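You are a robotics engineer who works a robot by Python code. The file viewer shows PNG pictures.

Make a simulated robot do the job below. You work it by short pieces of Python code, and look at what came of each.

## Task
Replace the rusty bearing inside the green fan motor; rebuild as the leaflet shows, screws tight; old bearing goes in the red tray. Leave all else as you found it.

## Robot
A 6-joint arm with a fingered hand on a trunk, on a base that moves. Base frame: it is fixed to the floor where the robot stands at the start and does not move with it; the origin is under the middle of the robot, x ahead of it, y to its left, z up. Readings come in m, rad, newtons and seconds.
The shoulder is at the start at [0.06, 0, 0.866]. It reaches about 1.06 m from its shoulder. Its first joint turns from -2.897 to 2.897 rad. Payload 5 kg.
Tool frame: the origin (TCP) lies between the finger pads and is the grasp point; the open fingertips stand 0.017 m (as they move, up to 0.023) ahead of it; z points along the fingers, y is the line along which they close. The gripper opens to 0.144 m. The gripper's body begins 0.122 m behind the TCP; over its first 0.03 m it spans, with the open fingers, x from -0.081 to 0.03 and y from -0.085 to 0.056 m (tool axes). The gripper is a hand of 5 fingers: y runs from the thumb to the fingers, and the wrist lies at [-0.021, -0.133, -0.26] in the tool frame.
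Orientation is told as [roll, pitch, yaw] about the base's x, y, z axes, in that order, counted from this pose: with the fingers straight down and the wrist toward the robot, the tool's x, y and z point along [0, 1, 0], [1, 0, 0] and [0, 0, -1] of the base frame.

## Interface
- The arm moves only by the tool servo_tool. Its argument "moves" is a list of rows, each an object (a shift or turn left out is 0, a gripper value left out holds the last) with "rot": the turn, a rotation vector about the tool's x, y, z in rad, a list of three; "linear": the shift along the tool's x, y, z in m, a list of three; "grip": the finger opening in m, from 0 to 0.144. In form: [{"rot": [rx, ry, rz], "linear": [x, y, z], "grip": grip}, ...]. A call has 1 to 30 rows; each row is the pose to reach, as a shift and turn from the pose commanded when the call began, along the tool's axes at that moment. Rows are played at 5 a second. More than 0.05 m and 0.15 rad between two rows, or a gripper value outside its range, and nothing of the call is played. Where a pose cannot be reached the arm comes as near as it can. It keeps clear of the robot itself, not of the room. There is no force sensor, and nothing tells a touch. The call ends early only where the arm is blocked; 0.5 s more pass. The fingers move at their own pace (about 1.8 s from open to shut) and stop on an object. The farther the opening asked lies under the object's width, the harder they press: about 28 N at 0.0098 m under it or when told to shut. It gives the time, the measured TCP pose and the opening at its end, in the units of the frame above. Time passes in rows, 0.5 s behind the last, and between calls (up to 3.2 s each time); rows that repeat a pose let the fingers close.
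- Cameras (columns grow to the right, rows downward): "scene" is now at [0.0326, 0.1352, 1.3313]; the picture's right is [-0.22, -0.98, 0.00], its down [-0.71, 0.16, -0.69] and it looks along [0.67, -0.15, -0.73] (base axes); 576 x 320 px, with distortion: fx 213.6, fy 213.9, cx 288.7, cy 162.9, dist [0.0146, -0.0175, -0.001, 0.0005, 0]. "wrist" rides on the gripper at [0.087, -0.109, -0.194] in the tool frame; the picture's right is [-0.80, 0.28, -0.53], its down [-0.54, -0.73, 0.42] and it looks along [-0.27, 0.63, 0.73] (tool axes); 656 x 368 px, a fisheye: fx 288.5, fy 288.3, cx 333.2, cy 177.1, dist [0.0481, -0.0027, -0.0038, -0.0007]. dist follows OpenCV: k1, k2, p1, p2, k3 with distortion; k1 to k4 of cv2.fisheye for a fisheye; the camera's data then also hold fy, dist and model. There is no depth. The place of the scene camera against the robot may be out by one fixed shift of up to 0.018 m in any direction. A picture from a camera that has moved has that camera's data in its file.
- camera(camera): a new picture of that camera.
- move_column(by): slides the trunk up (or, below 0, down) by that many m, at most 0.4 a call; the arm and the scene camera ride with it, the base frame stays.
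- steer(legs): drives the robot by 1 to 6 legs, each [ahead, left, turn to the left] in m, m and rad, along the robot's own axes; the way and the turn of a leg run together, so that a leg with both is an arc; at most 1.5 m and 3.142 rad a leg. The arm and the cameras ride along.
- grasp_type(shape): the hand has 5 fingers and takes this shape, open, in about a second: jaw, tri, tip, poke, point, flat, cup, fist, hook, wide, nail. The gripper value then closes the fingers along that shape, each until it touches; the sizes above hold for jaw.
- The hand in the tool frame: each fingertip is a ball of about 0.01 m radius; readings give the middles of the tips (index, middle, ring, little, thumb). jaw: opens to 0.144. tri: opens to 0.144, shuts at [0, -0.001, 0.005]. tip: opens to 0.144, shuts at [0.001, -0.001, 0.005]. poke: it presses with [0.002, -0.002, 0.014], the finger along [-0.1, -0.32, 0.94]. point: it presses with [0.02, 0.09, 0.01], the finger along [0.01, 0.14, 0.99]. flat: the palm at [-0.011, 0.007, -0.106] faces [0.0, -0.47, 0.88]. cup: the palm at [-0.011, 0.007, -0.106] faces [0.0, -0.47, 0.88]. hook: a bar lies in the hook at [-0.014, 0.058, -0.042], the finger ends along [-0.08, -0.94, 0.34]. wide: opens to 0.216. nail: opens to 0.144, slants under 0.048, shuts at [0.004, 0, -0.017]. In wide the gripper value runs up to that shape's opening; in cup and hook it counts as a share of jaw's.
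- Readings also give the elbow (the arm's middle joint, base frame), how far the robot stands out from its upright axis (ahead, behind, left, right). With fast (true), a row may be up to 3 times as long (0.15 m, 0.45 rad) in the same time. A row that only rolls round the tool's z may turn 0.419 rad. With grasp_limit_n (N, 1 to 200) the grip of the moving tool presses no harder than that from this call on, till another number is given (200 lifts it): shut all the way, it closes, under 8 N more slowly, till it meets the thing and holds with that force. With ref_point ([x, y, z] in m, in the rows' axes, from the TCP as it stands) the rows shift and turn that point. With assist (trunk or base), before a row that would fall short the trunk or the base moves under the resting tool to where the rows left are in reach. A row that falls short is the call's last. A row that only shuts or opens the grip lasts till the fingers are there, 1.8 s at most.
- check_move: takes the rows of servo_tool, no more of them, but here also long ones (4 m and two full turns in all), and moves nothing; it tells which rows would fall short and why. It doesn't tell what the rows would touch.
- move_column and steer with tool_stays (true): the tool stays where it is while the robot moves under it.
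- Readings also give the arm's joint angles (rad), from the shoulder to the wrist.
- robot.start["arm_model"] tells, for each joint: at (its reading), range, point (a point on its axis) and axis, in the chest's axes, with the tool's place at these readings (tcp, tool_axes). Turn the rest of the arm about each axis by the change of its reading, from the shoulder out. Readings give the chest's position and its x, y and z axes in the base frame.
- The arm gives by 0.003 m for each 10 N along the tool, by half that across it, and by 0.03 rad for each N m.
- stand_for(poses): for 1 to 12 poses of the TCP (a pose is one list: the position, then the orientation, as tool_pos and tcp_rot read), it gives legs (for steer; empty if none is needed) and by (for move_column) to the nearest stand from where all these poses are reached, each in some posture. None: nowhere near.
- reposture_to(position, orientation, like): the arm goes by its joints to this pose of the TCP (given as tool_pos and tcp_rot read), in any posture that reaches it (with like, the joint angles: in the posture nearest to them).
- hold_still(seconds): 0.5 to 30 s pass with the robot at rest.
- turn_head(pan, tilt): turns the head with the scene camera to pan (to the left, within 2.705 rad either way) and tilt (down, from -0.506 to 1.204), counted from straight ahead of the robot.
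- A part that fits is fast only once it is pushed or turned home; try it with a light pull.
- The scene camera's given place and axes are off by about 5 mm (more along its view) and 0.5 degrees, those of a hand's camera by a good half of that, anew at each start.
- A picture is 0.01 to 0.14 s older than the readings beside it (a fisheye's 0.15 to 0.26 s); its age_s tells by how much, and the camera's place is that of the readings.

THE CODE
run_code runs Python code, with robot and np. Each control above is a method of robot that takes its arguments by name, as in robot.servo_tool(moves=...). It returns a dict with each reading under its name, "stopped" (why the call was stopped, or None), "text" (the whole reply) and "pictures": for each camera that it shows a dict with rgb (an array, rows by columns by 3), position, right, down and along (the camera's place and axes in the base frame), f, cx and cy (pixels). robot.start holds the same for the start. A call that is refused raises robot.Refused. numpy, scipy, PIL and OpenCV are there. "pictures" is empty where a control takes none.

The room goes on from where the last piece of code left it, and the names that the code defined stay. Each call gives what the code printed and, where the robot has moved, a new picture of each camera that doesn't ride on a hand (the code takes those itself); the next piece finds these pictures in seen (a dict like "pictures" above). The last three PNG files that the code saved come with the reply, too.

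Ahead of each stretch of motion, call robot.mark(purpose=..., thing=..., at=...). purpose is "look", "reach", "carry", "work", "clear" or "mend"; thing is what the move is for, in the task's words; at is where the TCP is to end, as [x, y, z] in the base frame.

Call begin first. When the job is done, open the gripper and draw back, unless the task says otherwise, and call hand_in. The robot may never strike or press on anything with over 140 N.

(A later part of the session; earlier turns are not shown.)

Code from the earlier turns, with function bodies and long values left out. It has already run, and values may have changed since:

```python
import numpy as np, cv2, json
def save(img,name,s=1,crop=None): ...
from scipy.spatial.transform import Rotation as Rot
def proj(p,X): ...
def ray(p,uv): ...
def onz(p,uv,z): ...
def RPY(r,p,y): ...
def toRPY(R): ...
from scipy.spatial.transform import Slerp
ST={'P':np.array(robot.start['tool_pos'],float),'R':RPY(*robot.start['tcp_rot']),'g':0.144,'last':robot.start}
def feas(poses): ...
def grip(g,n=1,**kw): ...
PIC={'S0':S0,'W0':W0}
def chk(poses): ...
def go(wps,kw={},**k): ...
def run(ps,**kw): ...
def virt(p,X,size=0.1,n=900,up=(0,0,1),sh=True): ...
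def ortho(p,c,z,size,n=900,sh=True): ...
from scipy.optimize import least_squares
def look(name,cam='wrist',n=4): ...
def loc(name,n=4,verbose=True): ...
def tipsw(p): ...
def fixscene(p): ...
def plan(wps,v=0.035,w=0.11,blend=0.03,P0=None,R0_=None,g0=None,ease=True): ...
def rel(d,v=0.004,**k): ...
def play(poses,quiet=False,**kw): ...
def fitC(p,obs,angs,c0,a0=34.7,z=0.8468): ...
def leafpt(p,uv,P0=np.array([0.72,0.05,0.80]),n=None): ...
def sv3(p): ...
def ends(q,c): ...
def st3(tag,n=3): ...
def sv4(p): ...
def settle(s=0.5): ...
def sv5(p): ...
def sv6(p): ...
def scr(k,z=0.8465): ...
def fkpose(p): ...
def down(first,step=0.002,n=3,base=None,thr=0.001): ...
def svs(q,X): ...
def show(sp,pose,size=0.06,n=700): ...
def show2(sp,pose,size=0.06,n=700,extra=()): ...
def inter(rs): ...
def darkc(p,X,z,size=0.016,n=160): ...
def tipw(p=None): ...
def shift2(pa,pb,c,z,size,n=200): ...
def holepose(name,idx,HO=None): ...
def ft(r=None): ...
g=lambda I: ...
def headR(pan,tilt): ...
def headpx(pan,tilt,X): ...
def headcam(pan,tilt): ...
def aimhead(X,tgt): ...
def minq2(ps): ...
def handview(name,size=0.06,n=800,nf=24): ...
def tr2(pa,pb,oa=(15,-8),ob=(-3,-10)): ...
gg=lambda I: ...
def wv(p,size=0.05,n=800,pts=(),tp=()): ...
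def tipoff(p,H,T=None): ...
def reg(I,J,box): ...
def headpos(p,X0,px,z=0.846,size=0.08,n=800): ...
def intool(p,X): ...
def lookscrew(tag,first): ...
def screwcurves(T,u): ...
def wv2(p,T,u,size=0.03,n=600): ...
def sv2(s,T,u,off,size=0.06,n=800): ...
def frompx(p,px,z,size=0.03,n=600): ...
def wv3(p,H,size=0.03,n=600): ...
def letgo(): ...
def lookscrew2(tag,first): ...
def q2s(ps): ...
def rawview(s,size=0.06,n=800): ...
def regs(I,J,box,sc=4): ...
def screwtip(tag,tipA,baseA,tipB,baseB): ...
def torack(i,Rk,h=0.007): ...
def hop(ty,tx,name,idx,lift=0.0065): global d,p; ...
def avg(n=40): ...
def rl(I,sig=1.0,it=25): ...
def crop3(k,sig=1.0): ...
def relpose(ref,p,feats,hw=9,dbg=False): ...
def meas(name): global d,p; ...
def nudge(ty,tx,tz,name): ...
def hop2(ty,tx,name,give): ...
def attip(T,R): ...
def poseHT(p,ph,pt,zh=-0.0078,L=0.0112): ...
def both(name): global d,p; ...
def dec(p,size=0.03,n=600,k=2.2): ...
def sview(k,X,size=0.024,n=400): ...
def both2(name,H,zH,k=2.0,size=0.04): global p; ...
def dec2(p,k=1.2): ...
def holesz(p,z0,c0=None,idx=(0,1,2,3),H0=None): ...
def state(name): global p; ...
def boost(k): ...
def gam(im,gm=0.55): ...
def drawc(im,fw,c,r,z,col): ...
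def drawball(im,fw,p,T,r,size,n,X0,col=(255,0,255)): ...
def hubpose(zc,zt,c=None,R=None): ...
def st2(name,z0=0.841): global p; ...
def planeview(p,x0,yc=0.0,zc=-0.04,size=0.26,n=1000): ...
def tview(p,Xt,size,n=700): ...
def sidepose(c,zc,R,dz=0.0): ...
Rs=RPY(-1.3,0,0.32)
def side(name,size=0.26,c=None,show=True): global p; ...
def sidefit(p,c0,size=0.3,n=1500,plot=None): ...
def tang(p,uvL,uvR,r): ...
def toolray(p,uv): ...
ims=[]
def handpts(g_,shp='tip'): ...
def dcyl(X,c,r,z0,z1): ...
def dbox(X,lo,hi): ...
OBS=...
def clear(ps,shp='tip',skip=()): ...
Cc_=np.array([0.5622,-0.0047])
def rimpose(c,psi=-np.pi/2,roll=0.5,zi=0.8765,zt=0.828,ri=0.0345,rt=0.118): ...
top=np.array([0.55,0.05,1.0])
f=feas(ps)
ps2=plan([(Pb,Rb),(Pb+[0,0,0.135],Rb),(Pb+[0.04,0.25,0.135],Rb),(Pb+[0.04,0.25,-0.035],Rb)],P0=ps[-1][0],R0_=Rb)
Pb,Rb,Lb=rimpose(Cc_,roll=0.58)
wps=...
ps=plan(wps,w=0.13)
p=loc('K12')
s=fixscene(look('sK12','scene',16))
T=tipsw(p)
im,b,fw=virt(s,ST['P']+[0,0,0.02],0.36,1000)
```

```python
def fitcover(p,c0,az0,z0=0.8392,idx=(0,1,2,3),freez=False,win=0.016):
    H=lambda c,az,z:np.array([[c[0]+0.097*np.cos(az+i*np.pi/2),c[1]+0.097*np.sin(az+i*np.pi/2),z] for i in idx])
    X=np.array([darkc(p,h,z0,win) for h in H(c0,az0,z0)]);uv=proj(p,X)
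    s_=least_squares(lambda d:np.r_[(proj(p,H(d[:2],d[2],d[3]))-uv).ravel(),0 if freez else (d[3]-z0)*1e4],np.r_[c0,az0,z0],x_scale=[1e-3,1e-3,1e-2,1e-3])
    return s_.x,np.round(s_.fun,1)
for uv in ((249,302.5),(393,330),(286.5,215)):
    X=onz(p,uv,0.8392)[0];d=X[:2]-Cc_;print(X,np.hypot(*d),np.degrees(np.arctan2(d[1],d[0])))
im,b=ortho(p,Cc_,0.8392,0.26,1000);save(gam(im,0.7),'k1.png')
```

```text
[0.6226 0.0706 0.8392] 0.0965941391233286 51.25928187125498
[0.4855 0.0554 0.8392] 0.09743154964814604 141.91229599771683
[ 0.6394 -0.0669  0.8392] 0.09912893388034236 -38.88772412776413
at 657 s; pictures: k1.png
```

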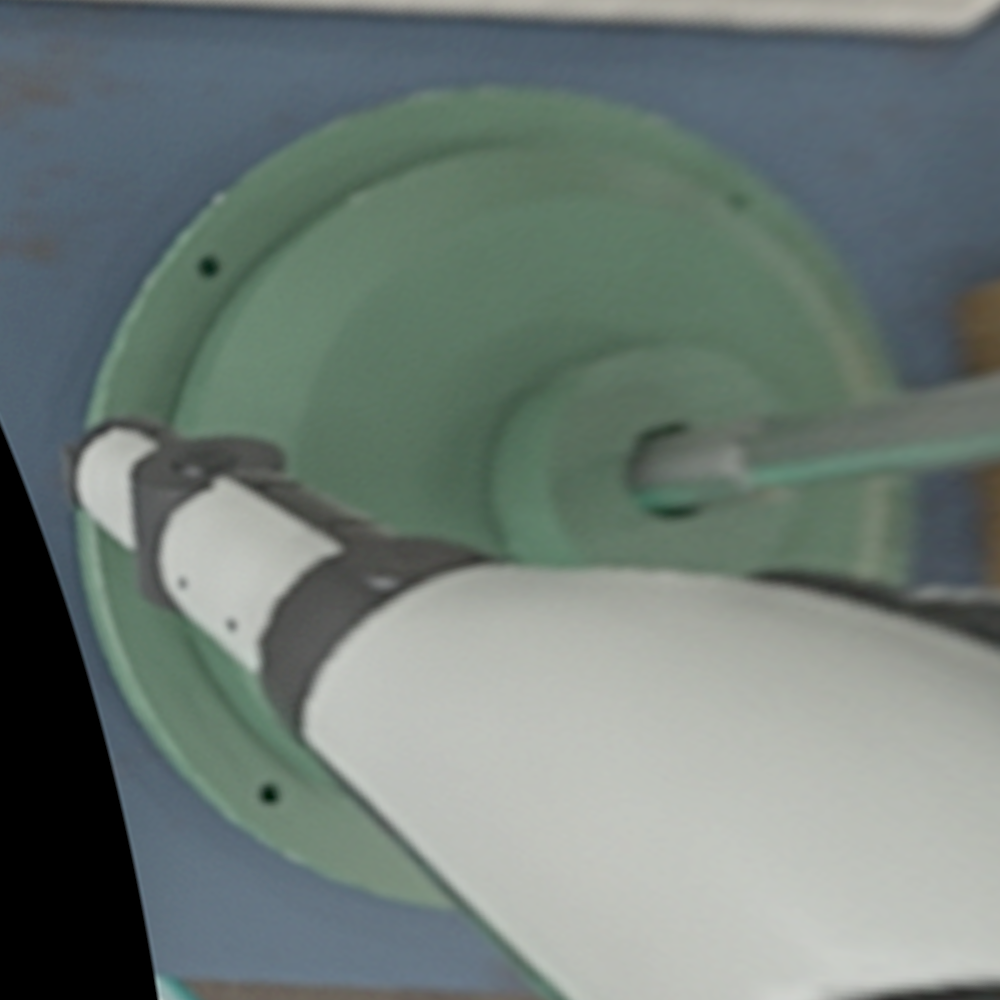

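```python
x,res=fitcover(p,Cc_,np.radians(51.4),idx=(0,1,3),win=0.012);print(x,np.degrees(x[2]),res)
x,res=fitcover(p,Cc_,np.radians(51.4),idx=(0,1,3),freez=True,win=0.012);print(x,np.degrees(x[2]),res)
im,b,fw=virt(p,(Cc_[0],Cc_[1],0.87),0.12,900);im=np.ascontiguousarray(gam(im,0.7));drawc(im,fw,Cc_,0.0265,0.8817,(255,255,0));drawc(im,fw,Cc_,0.0265,0.867,(0,255,255));save(im,'k1.png')
```

```text
[ 0.5625 -0.0052  0.9044  0.8392] 51.81722966725641 [ 0.1  0.2 -0.5 -0.5  0.5  0.9  0.1]
[ 0.5622 -0.0039  0.9038  0.8412] 51.78503612423768 [-0.4  0.1  0.1 -0.3  0.4  0.3  0. ]
at 657 s; pictures: k1.png
```

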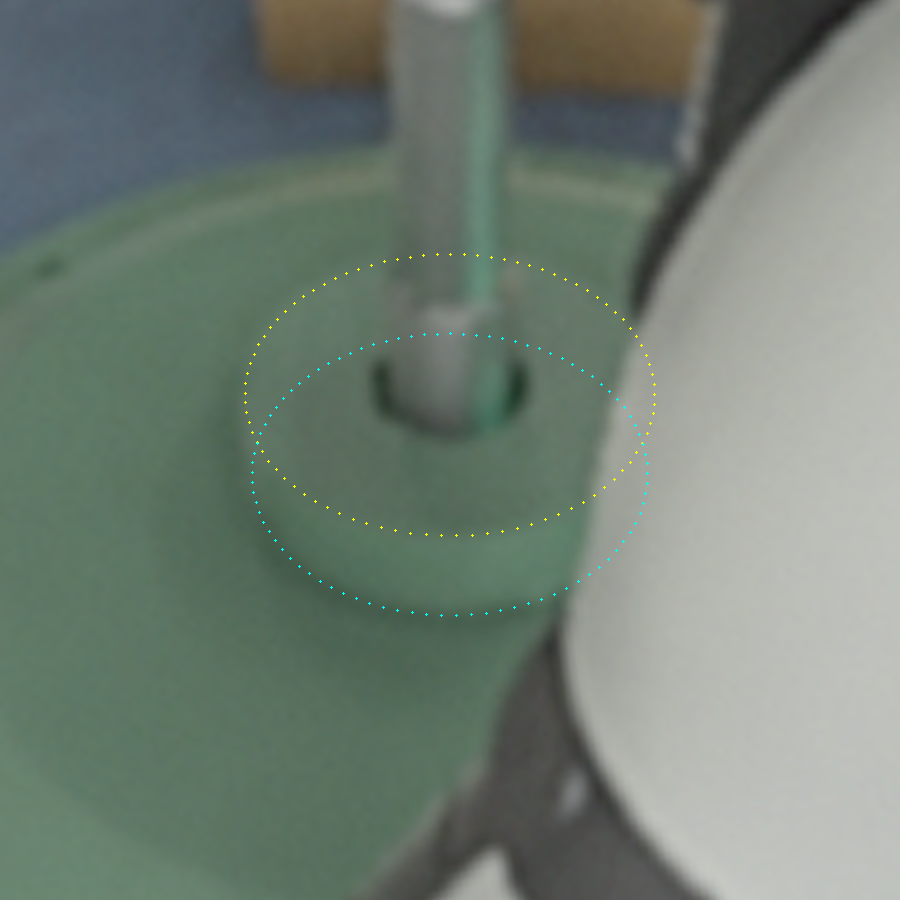

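```python
Cc_=np.array([0.5623,-0.0045]);AZ=np.radians(51.8)
Pb2=ST['P']+[0.001,0.0008,-0.060]
robot.mark(purpose='reach',thing='top cover of the fan motor',at=[float(v) for v in Pb2])
go([(Pb2+[0,0,0.025],Rb,None,0.012),(Pb2,Rb,None,0.005)],blend=0.003)
def st3(name,z0=0.8392,c0=None,idx=(0,1)):
    global p
    settle();p=loc(name,verbose=False);T=tipsw(p)[[0,4]];c0=Cc_ if c0 is None else c0
    print(name,'give',np.round((p['pose'][0]-ST['P'])*1000,1),'rot',np.round(Rot.from_matrix(p['pose'][1]@ST['R'].T).as_rotvec()*1000,1),'tips',np.round((T-np.r_[Cc_,0])*1000,1).tolist(),'w',ST['last']['gripper_width'],'tool',np.round(p['tips'][[0,4]]*1000,1).tolist())
    im,b,fw=virt(p,(c0[0],c0[1]+0.045,0.86),0.22,1100);im=np.ascontiguousarray(gam(im,0.7))
    drawc(im,fw,Cc_,0.0265,0.8817,(255,255,0));drawc(im,fw,Cc_,0.1074,0.8405,(0,255,255))
    return im
save(st3('K13'),'k1.png')
```

```text
t 659.4 pos [0.559, 0.0374, 0.8569] rot [0.582, -0.322, -1.58] w 0.144 | err mm [-1.6 -1.   1.6] mrad [-4.  0. -2.] stopped None
K13 give [-0.2 -0.1  1.3] rot [-3.3 -0.3 -1.1] tips [[0.3, -35.6, 879.2], [0.9, 120.6, 827.4]] w 0.1441 tool [[0.6, 81.4, 4.3], [0.1, -83.2, 3.8]]
at 660 s; pictures: scene, k1.png
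```

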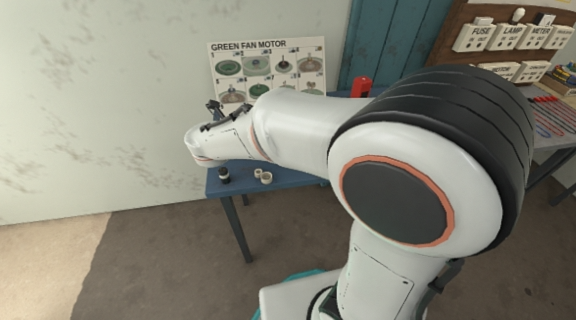

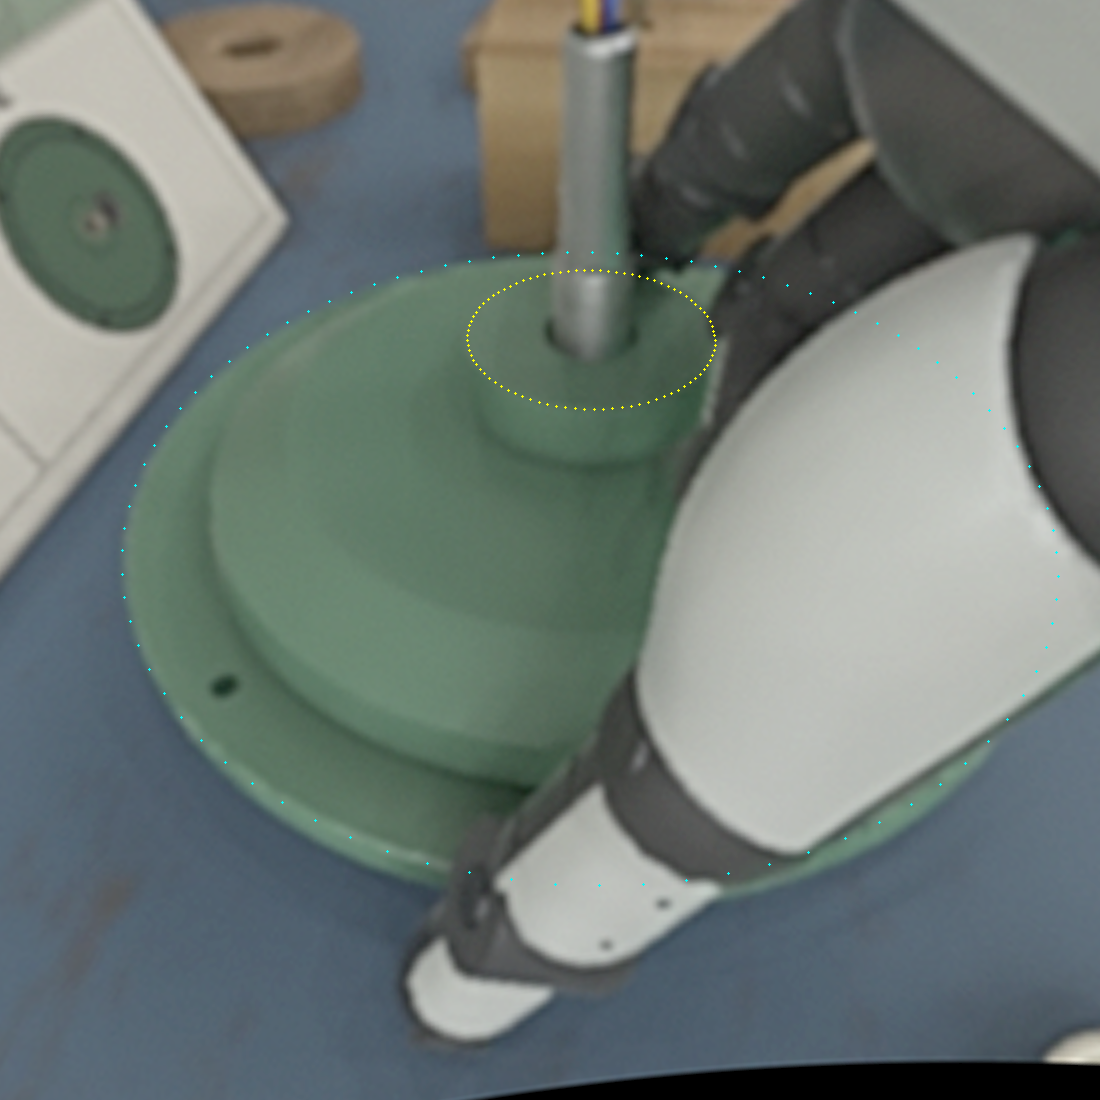

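```python
P1=ST['P']+[0.001,0.0,-0.002]
play([(P1,Rb,0.144),(P1,Rb,0.144),(P1,Rb,0.12),(P1,Rb,0.12)],grasp_limit_n=200)
save(st3('K14'),'k1.png')
```

```text
t 661.7 pos [0.5593, 0.0374, 0.8571] rot [0.586, -0.326, -1.582] w 0.1349 | err mm [-2.3 -1.   3.8] mrad [-8. -4. -3.] stopped None
K14 give [-0.9 -0.2  3.8] rot [-6.7 -5.2 -6.3] tips [[1.1, -32.3, 878.8], [3.4, 111.1, 831.0]] w 0.1349 tool [[1.3, 77.9, 4.9], [1.7, -73.3, 4.6]]
at 662 s; pictures: scene, k1.png
```

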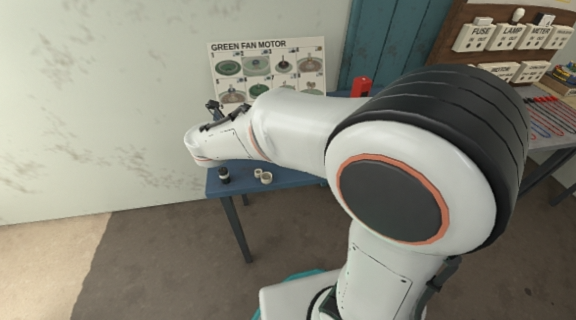

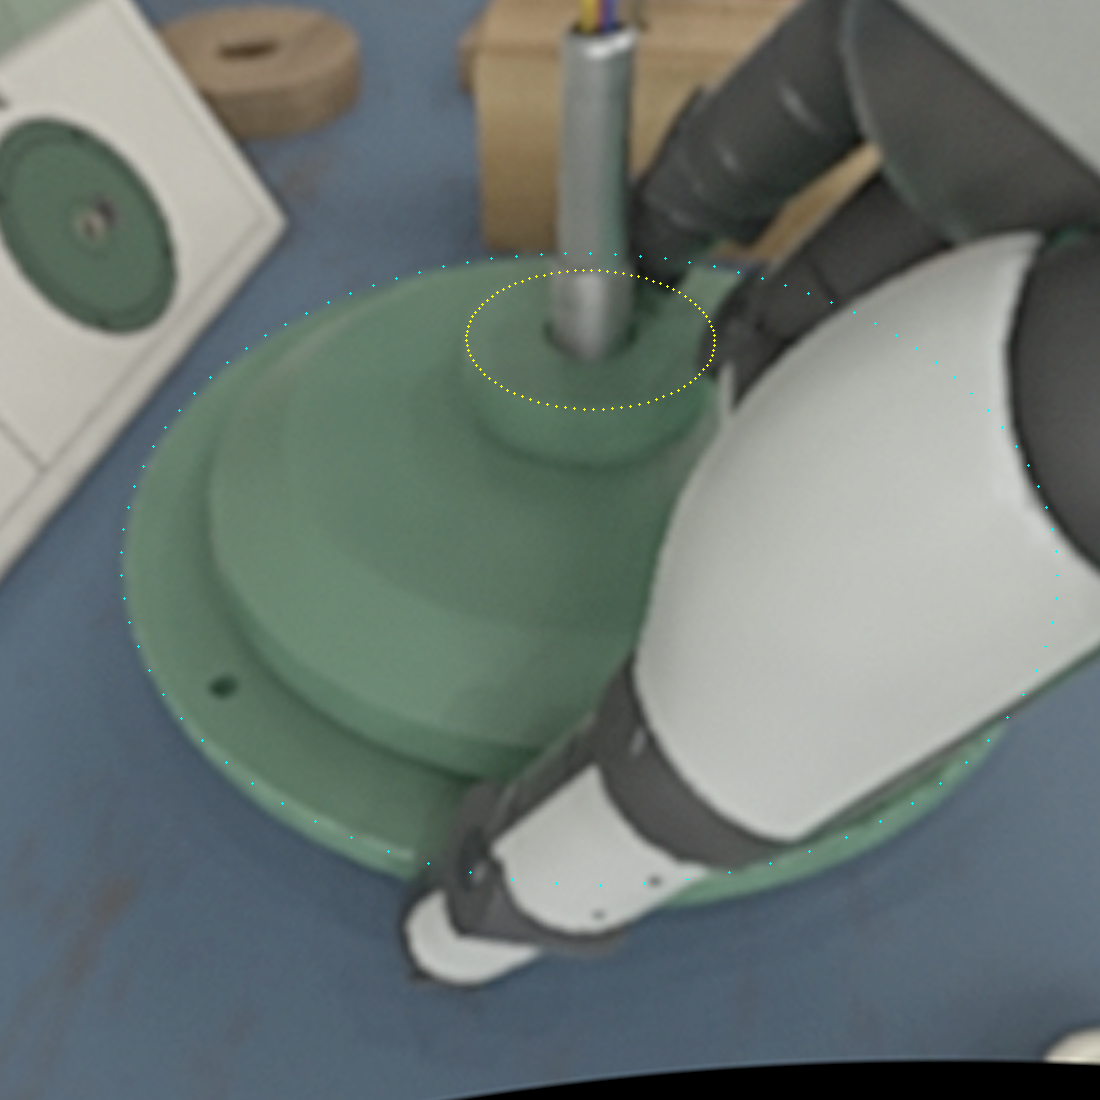

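```python
robot.mark(purpose='carry',thing='top cover of the fan motor',at=[float(v) for v in ST['P']+[0,0,0.008]])
rel([0,0,0.008],v=0.0015)
save(st3('K15'),'k1.png')
```

```text
t 664.5 pos [0.5574, 0.0391, 0.882] rot [0.618, -0.366, -1.607] w 0.042 | err mm [-4.2  0.7 20.7] mrad [-49. -33. -17.] stopped stopped in row 8: the arm was blocked; the commanded pose is now the measured one
t: 664.5
tool_pos: [0.5574, 0.0391, 0.882]
tcp_rot: [0.618, -0.366, -1.607]
gripper_width: 0.042
shape: tip
fingertips: [[0.0026, 0.0403, 0.0074], [-0.0116, -0.0036, -0.0841], [-0.036, -0.0059, -0.0926], [-0.0518, -0.0066, -0.1], [0.0021, -0.0333, 0.0052]]
joint angles: [-0.621, 0.037, 0.0, 2.126, -1.702, 1.745, 2.257]
elbow: [0.1017, 0.0306, 1.216]
joints allow a turn about the tool's z of: [1.571, -1.222]
trunk travel left (down, up): [-0.276, 0.314]
robot x, y, heading: [0.0025, 0.0024, -0.002]
stands out: [0.58, 0.319, 0.319, 0.319]
chest position: [0.0006, 0.0007, 0.8663]
chest axes: [[1.0, -0.0005, 0.0002], [0.0005, 1.0, -0.0007], [-0.0002, 0.0007, 1.0]]
head pan, tilt: [-0.222, 0.815]
stopped in row 8: the arm was blocked; the commanded pose is now the measured one
Traceback (most recent call last):
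  File "code37", line 3, in rel
    def rel(d,v=0.004,**k): return go([(ST['P']+np.array(d),)],v=v,**k)
                                   ~~^^^^^^^^^^^^^^^^^^^^^^^^^^^^^^^^^^
  File "code8", line 5, in go
    return run(ps,**kw)
  File "code8", line 10, in run
    r=play(ps,**kw)
  File "code91", line 13, in play
    if r['stopped']: resync();raise RuntimeError('stopped')
                              ^^^^^^^^^^^^^^^^^^^^^^^^^^^^^
RuntimeError: stopped
at 665 s; pictures: scene
```

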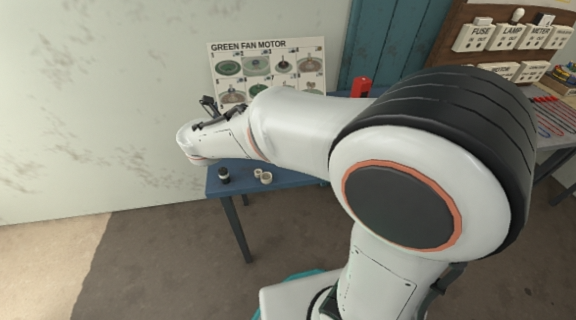

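```python
im=st3('K15');save(im,'k1.png');save(gam(p['rgb'],0.7),'k2.png',2)
```

```text
K15 give [ 2.1  2.  -5. ] rot [22.2  7.2  5.1] tips [[-0.9, -22.2, 895.7], [0.7, 111.5, 850.1]] w 0.1198 tool [[0.1, 70.1, 6.5], [-0.4, -71.2, 3.5]]
at 666 s; pictures: scene, k1.png, k2.png
```

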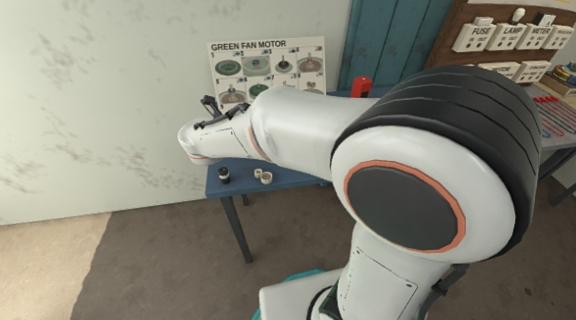

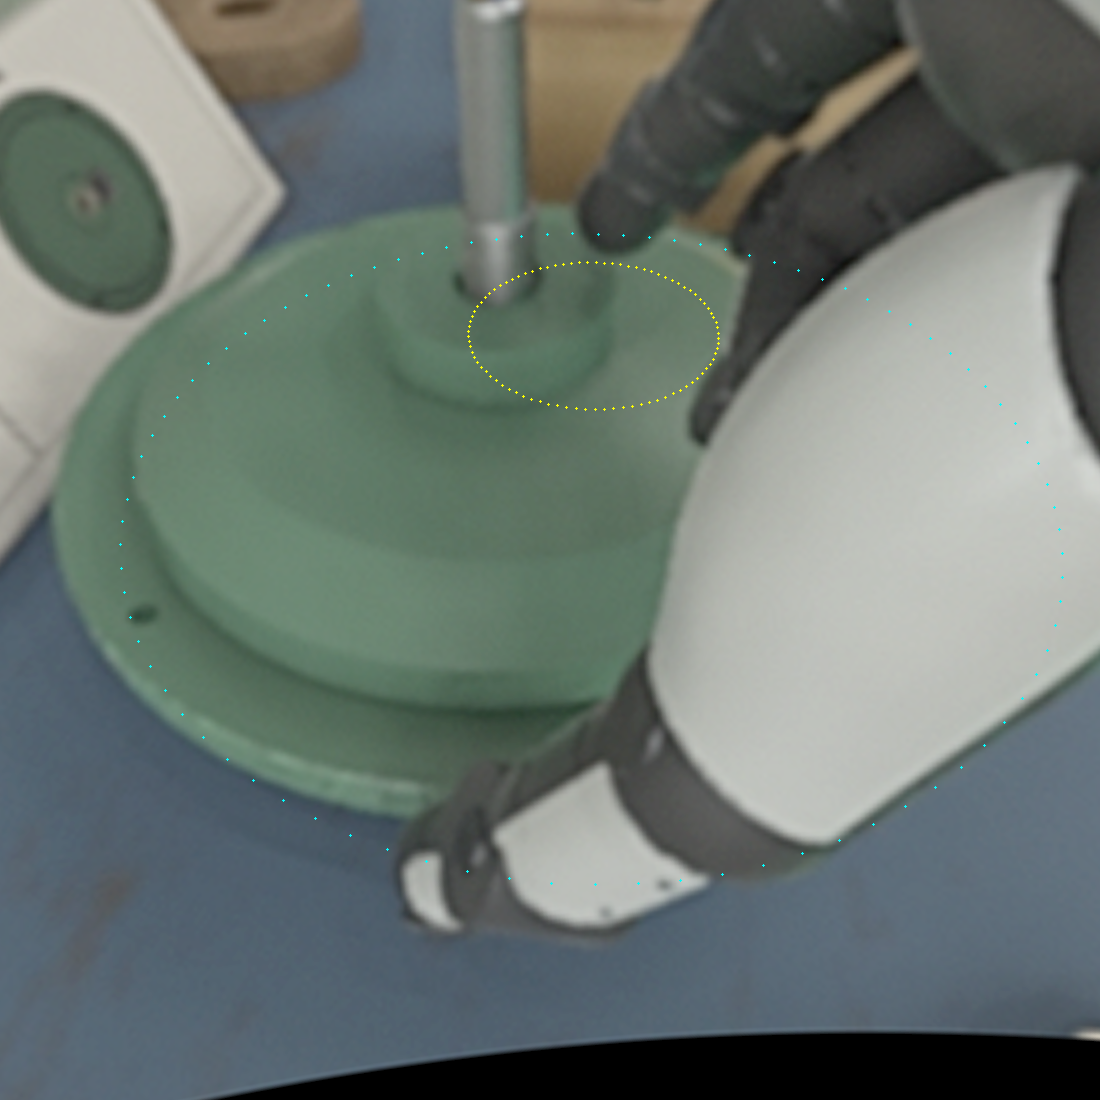

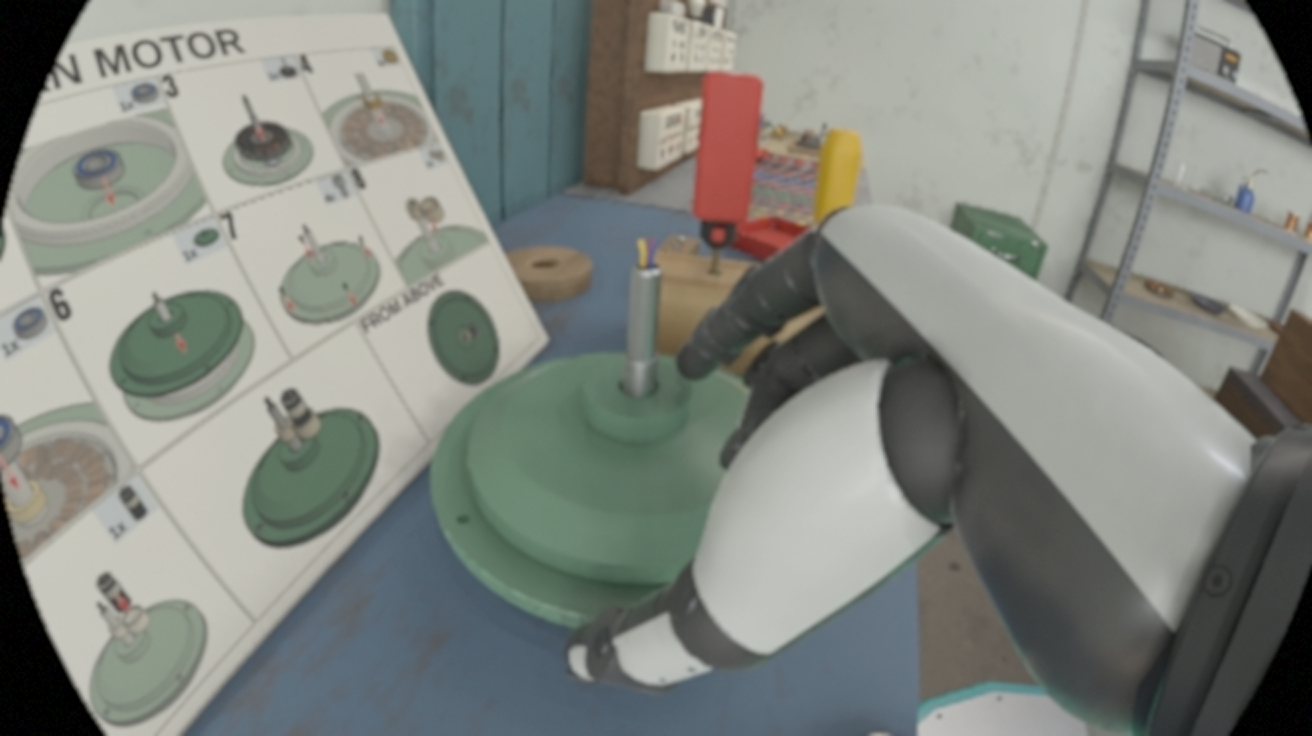

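```python
p=loc('K16',n=12)
X=onz(p,(231,259.5),0.8405)[0];print(X)
hub=onz(p,(319.5,194),0.8817)[0];print(hub)
d=X[:2]-hub[:2];print(np.hypot(*d),np.degrees(np.arctan2(d[1],d[0])))
ims=[]
for k,Y in (('K13',np.r_[Cc_+0.097*np.array([np.cos(AZ),np.sin(AZ)]),0.84]),('K14',np.r_[Cc_+0.097*np.array([np.cos(AZ),np.sin(AZ)]),0.84]),('K16',X)):
    ims.append(gam(virt(PIC[k],Y,0.04,500)[0],0.7))
save(np.hstack(ims),'k1.png')
im,b=ortho(p,hub[:2],0.8405,0.28,1000);im=np.ascontiguousarray(gam(im,0.7));cv2.circle(im,(500,500),int(0.1074/0.28*1000),(255,255,0),1);save(im,'k2.png')
```

```text
K16 61 pose [0.5595 0.0411 0.877 ] [ 0.6096 -0.3441 -1.5989] vs cmd [ 2.1  2.  -5. ] [22.2  7.2  5.1]
[0.6462 0.0584 0.8405]
[ 0.5853 -0.017   0.8817]
0.09689257079395563 51.09665944872499
at 666 s; pictures: k1.png, k2.png
```

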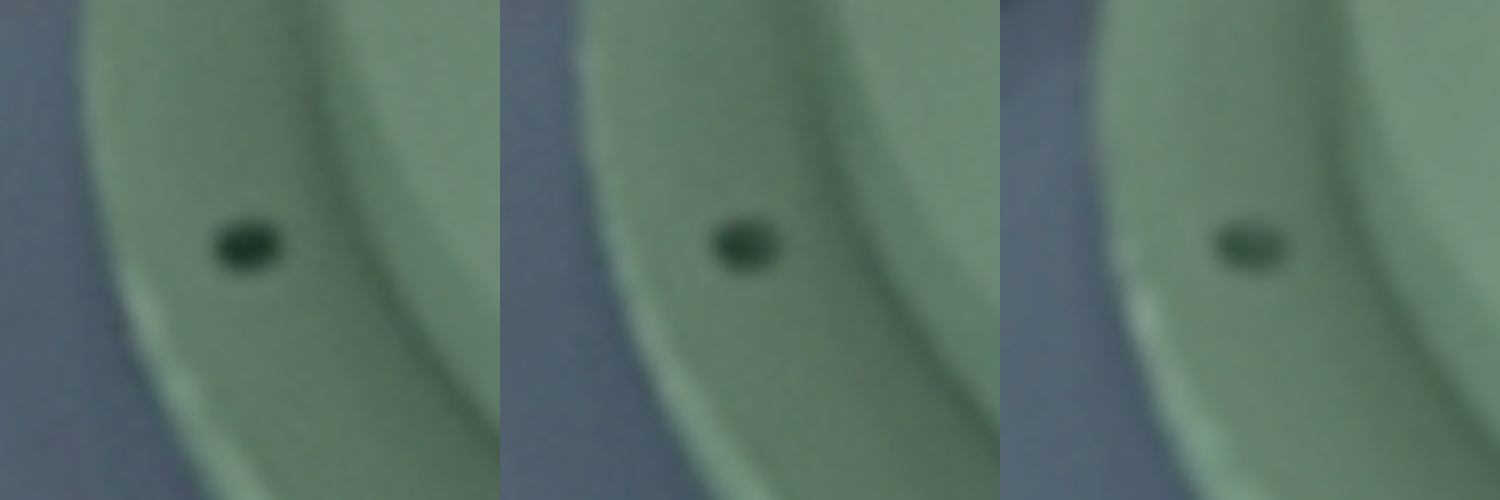

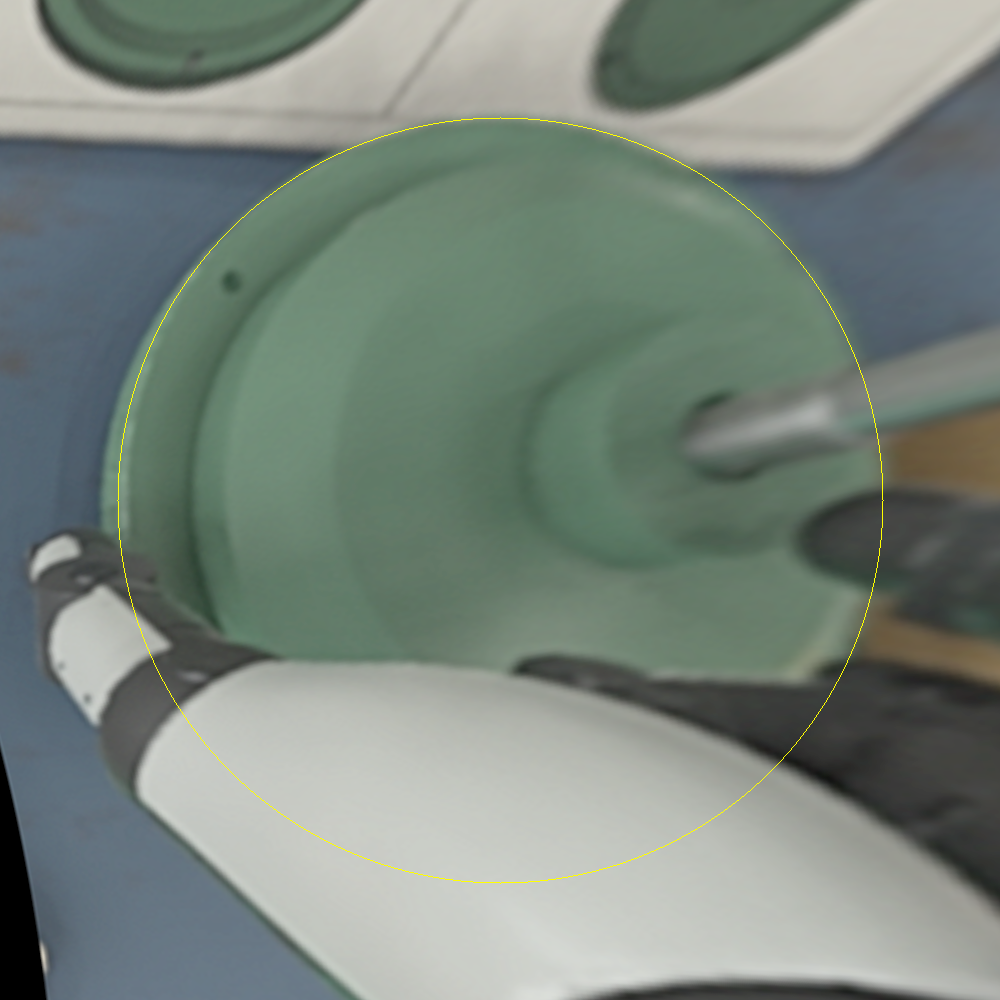

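```python
rows=[];VV={}
for ks,c in ((('H1','J1','K1','K2','K4'),(0.5534,0.0192)),(('K12','K13','K14'),(0.5623,-0.0035)),(('K16',),(0.5853,-0.017))):
    for k in ks:
        im,b,fw=virt(PIC[k],(c[0],c[1],0.952),0.04,360);im=np.ascontiguousarray(gam(im,0.75));VV[k]=(b,fw);cv2.putText(im,k,(5,20),0,0.6,(255,255,255),1);rows.append(im)
        d=PIC[k]['position']-np.r_[c,0.952];print(k,'cam az %.0f el %.0f'%(np.degrees(np.arctan2(d[1],d[0])),np.degrees(np.arctan2(d[2],np.hypot(*d[:2])))))
rows.append(np.zeros_like(rows[0]))
save(np.vstack([np.hstack(rows[:5]),np.hstack(rows[5:])]),'k1.png')
```

```text
H1 cam az 146 el 60
J1 cam az 145 el 47
K1 cam az 156 el 47
K2 cam az 155 el 45
K4 cam az 155 el 46
K12 cam az 99 el 31
K13 cam az 99 el 18
K14 cam az 99 el 18
K16 cam az 104 el 20
at 666 s; pictures: k1.png
```

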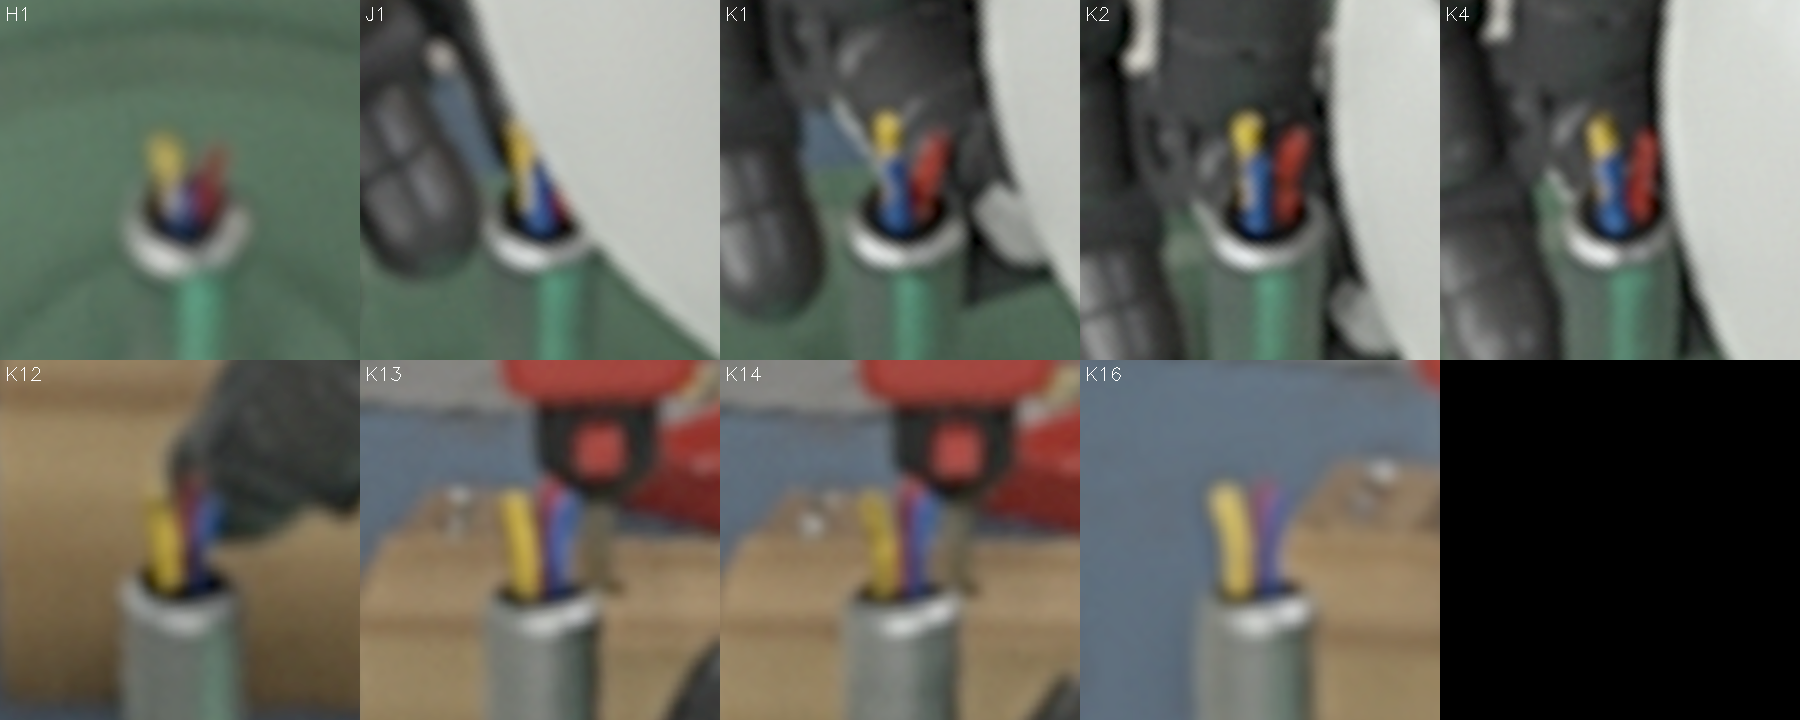

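```python
Cc_=np.array([0.5853,-0.017])
Rs=RPY(-1.3,0,0.2);a_=Rs[:2,2]/np.linalg.norm(Rs[:2,2])
Pg=sidepose(Cc_+0.002*a_,0.875,Rs)+[0.0,0.0,-0.0040]
Rm=Slerp([0,1],Rot.from_matrix([ST['R'],Rs]))(0.5).as_matrix()
ST['g']=0.12
wps=[(ST['P']+[-0.005,0.005,0.08],ST['R'],0.12),(np.array([0.565,0.04,1.0]),Rm,0.09),(Pg+[0,0.004,0.06],Rs,0.068),(Pg+[0,0,0.008],Rs,0.068,0.012)]
ps=plan(wps,w=0.13);clear(ps[1:]);print(minq2(ps),len(ps))
robot.mark(purpose='mend',thing='top cover of the fan motor',at=[float(v) for v in Pg])
run(ps)
save(side('K17'),'k1.png')
```

```text
shaft 15 mm@0 [0, 70, 5]; dome 4 mm@24 [0, -45, 4]; flange 28 mm@24 [0, -45, 4]; table 22 mm@24 [87, -109, -200]; cap 26 mm@21 [87, -109, -200]; clip 21 mm@24 [87, -109, -200]
-0.04192826204452251 26
t 671.5 pos [0.5867, -0.014, 0.8762] rot [-1.281, 0.006, 0.205] w 0.0678 | err mm [ 2.   0.2 -4.1] mrad [17. 10.  5.] stopped None
K17 give [ 1.7  0.1 -3.5] rot [17.5 12.3  6.6] tips z [874.5 877.1] r [46.  43.7] mid [ 1.6 -2.2] w 0.0666 tool [[0.1, 44.2, 6.4], [-1.1, -45.4, 3.8]]
at 672 s; pictures: scene, k1.png
```

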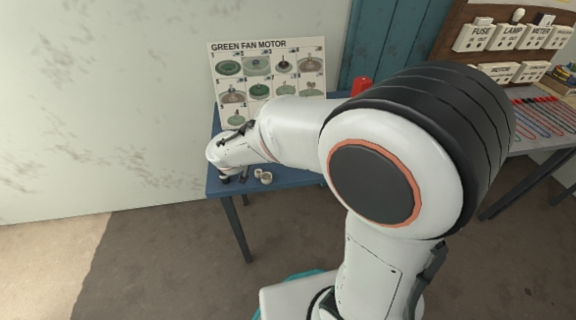

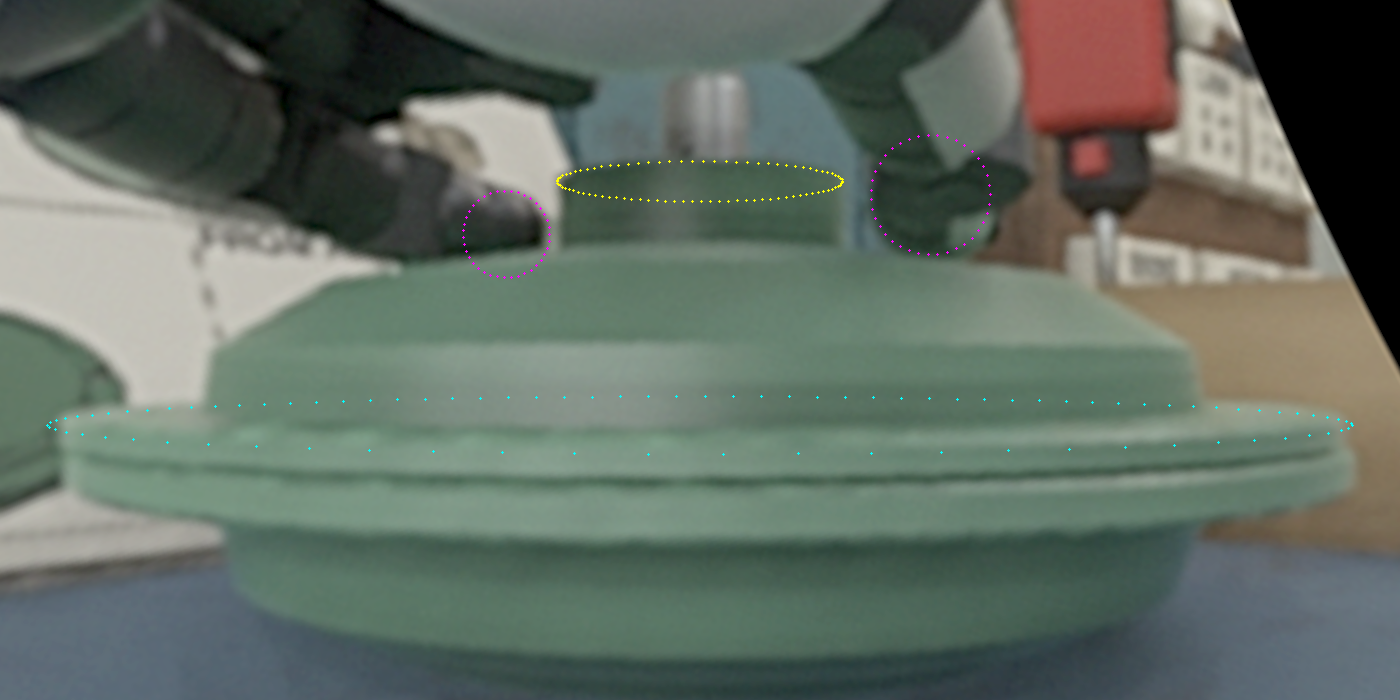

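```python
im,b,fw=virt(p,(Cc_[0],Cc_[1],0.86),0.26,1400)
c=tang(p,b(207,785),b(1199,785),0.087);print(c,(tipsw(p)[[0,4],:2]-c)@a_)
# bookkeeping only: re-anchor the commanded pose after the blocked stop
ST['P']=p['pose'][0]-[0,0,0.0036];ST['R']=p['pose'][1].copy()
Cc_=0.5*(Cc_+c)
T=tipsw(p)[[0,4]];mid=T.mean(0);u=(T[0]-T[1]);u/=np.linalg.norm(u)
print('mid-c',(mid[:2]-Cc_)@a_,(mid[:2]-Cc_)@u[:2])
dR=Rot.from_rotvec(np.cross(u,[0,0,1])*0.022).as_matrix()
R1=dR@ST['R'];d=np.r_[Cc_+0.001*a_-mid[:2],-0.0015];print(d)
robot.mark(purpose='reach',thing='top cover of the fan motor',at=[float(v) for v in ST['P']+d])
go([(ST['P']+d,R1)],v=0.002)
grip(0.03,n=2,grasp_limit_n=12)
save(side('K18'),'k1.png')
```

```text
[ 0.5873 -0.0204] [-0.0005 -0.002 ]
mid-c 0.0006045926444278672 0.0004839877728066804
[-0.0004 -0.0005 -0.0015]
t 672.9 pos [0.5872, -0.0142, 0.8745] rot [-1.278, -0.008, 0.205] w 0.0682 | err mm [1.2 0.4 2.8] mrad [ 2.  6. -2.] stopped None
t 673.8 pos [0.5876, -0.0147, 0.8748] rot [-1.281, -0.014, 0.205] w 0.0516 | err mm [ 1.6 -0.1  3.1] mrad [ 0. -0. -2.] stopped None
K18 give [ 1.3 -0.5  4.6] rot [-0.4 -2.4  2.2] tips z [875.5 876.9] r [32.7 34.7] mid [-0.6 -1.9] w 0.0485 tool [[-0.1, 30.8, 4.8], [-2.7, -36.4, 4.7]]
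at 674 s; pictures: scene, k1.png
```

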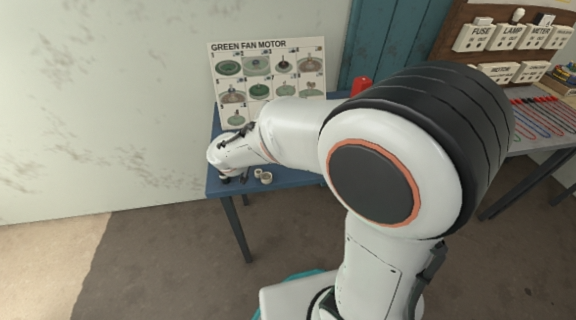

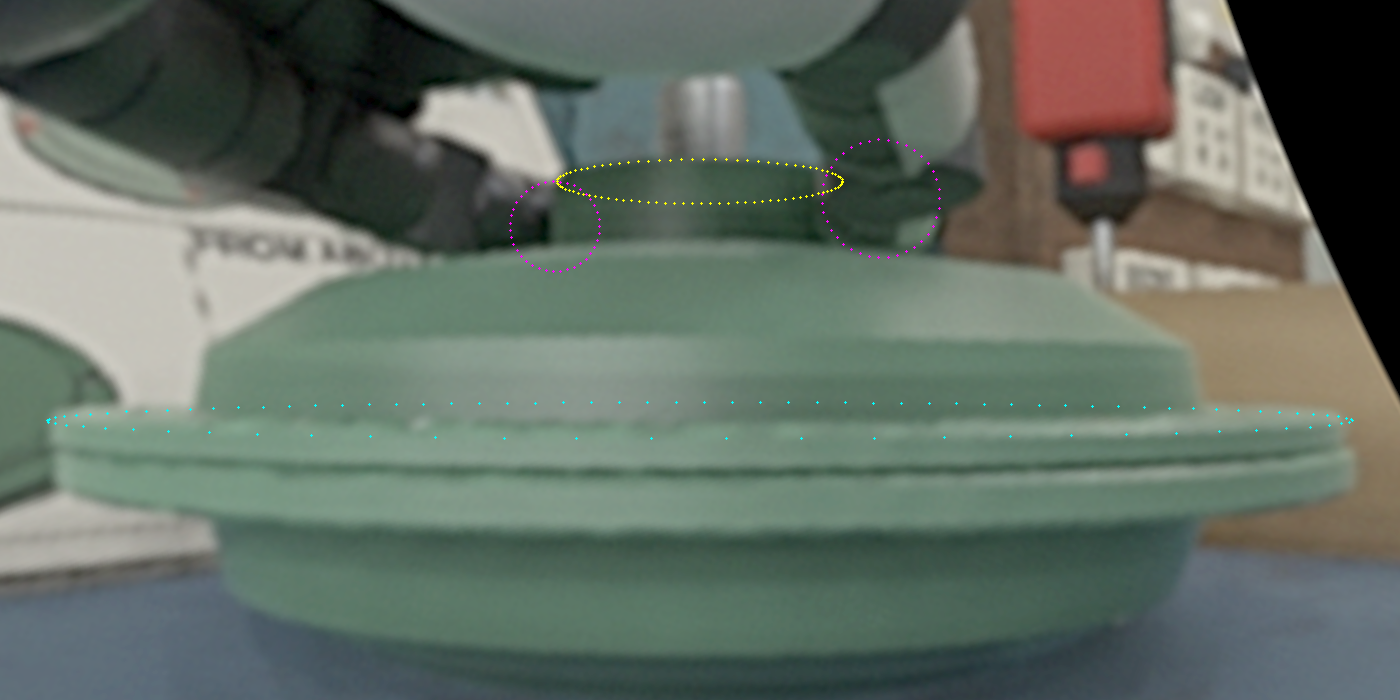

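```python
robot.mark(purpose='carry',thing='top cover of the fan motor',at=[float(v) for v in ST['P']+[0,0,0.004]])
ims=[side('K18b',show=False)[100:560]]
for i in range(2):
    play([(ST['P']+[0,0,0.002],ST['R'],None)],quiet=True)
    ims.append(side('K19_%d'%i,show=False)[100:560])
    if p['tips'][0,1]-p['tips'][4,1]<0.063: break
save(np.vstack(ims),'k1.png')
```

```text
K18b give [1.3 5.  6.8] rot [ 2.4 -1.9  1.8] tips z [876.8 877.3] r [26.3 21.5] mid [1.2 6.6] w 0.039 tool [[1.2, 22.6, 2.9], [0.0, -23.5, 2.5]]
K19_0 give [1.2 2.3 3.4] rot [ 1.9 -4.3 -0. ] tips z [874.7 876.6] r [25.6 22.5] mid [1.2 2.4] w 0.0333 tool [[1.3, 23.2, 5.3], [-0.9, -24.6, 3.1]]
at 676 s; pictures: scene, k1.png
```

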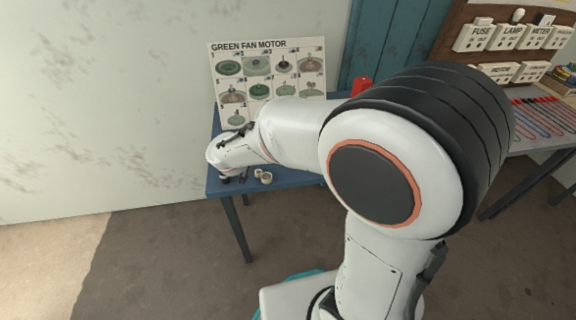

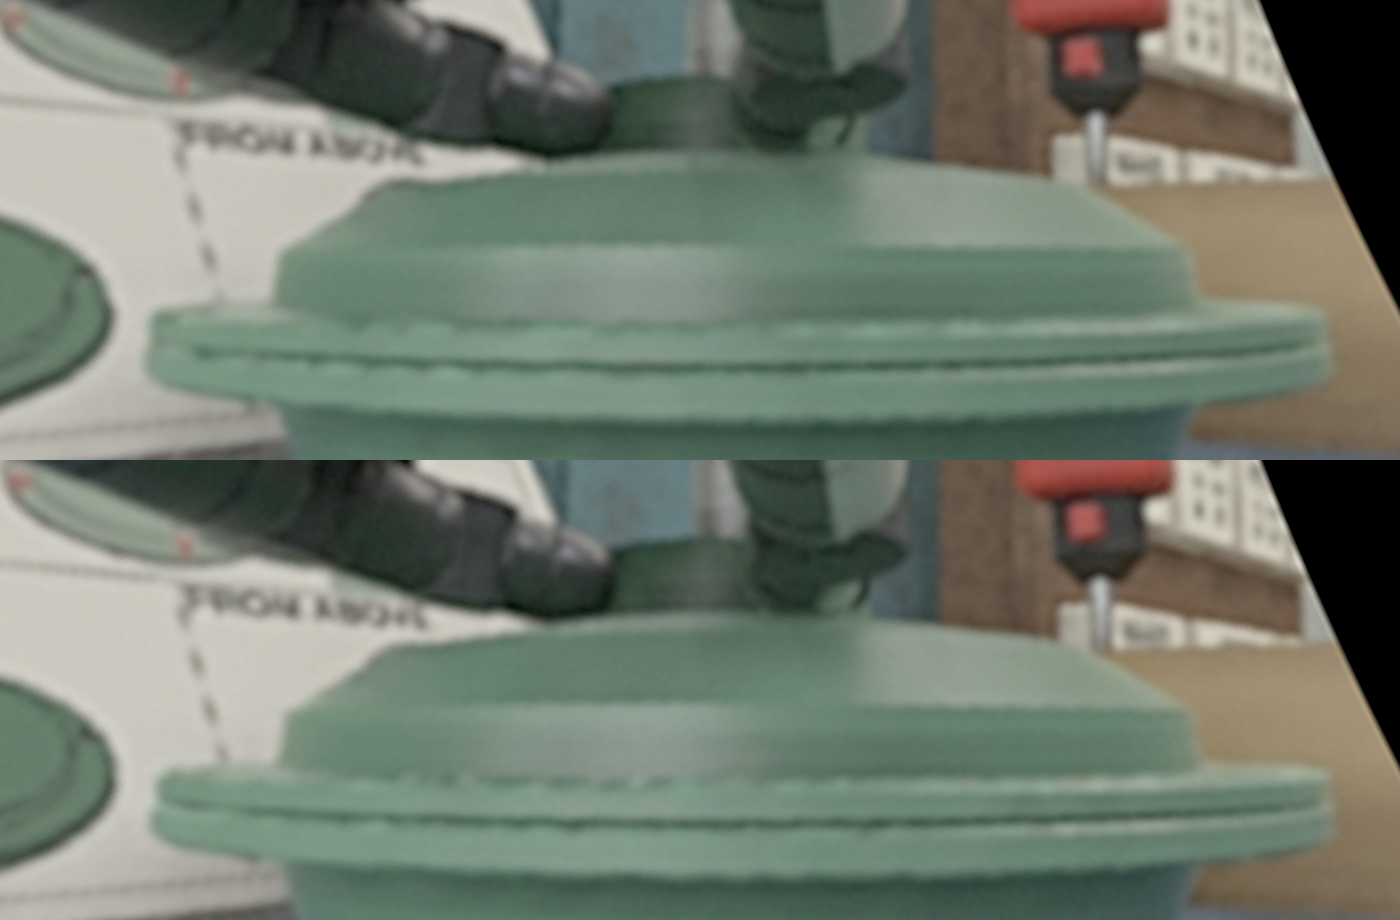

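```python
im,b,fw=virt(p,(Cc_[0],Cc_[1],0.86),0.26,1400)
c=tang(p,b(281,790),b(1198,790),0.087);T=tipsw(p)[[0,4]];print(c,(T[:,:2]-c)@a_,np.linalg.norm(T[:,:2]-c,axis=1))
Cc_=c.copy()
R1=ST['R'].copy()
Pg=sidepose(Cc_+0.005*a_,0.8755,R1)+[-0.0012,0.0003,-0.0040];print(Pg-ST['P'])
robot.mark(purpose='mend',thing='top cover of the fan motor',at=[float(v) for v in Pg])
go([(ST['P']+[0,0.002,0],R1,0.064,0.0006),(Pg+[0,0,0.002],R1,0.064,0.01),(Pg,R1,0.064,0.002)],blend=0.004,kw=dict(grasp_limit_n=6))
save(side('K20'),'k1.png')
```

```text
[ 0.5935 -0.0399] [-0.0238 -0.0249] [0.0328 0.0355]
[ 0.0063 -0.0252 -0.0008]
t 679.5 pos [0.5926, -0.0378, 0.8747] rot [-1.276, -0.014, 0.207] w 0.0598 | err mm [0.3 2.1 1.8] mrad [5. 1. 0.] stopped None
K20 give [0.9 0.7 3. ] rot [ 4.1 -0.9  0.4] tips z [875.1 875.9] r [40.1 41.5] mid [ 0.  -3.6] w 0.0612 tool [[0.0, 40.0, 4.7], [-1.9, -41.2, 3.9]]
at 680 s; pictures: scene, k1.png
```

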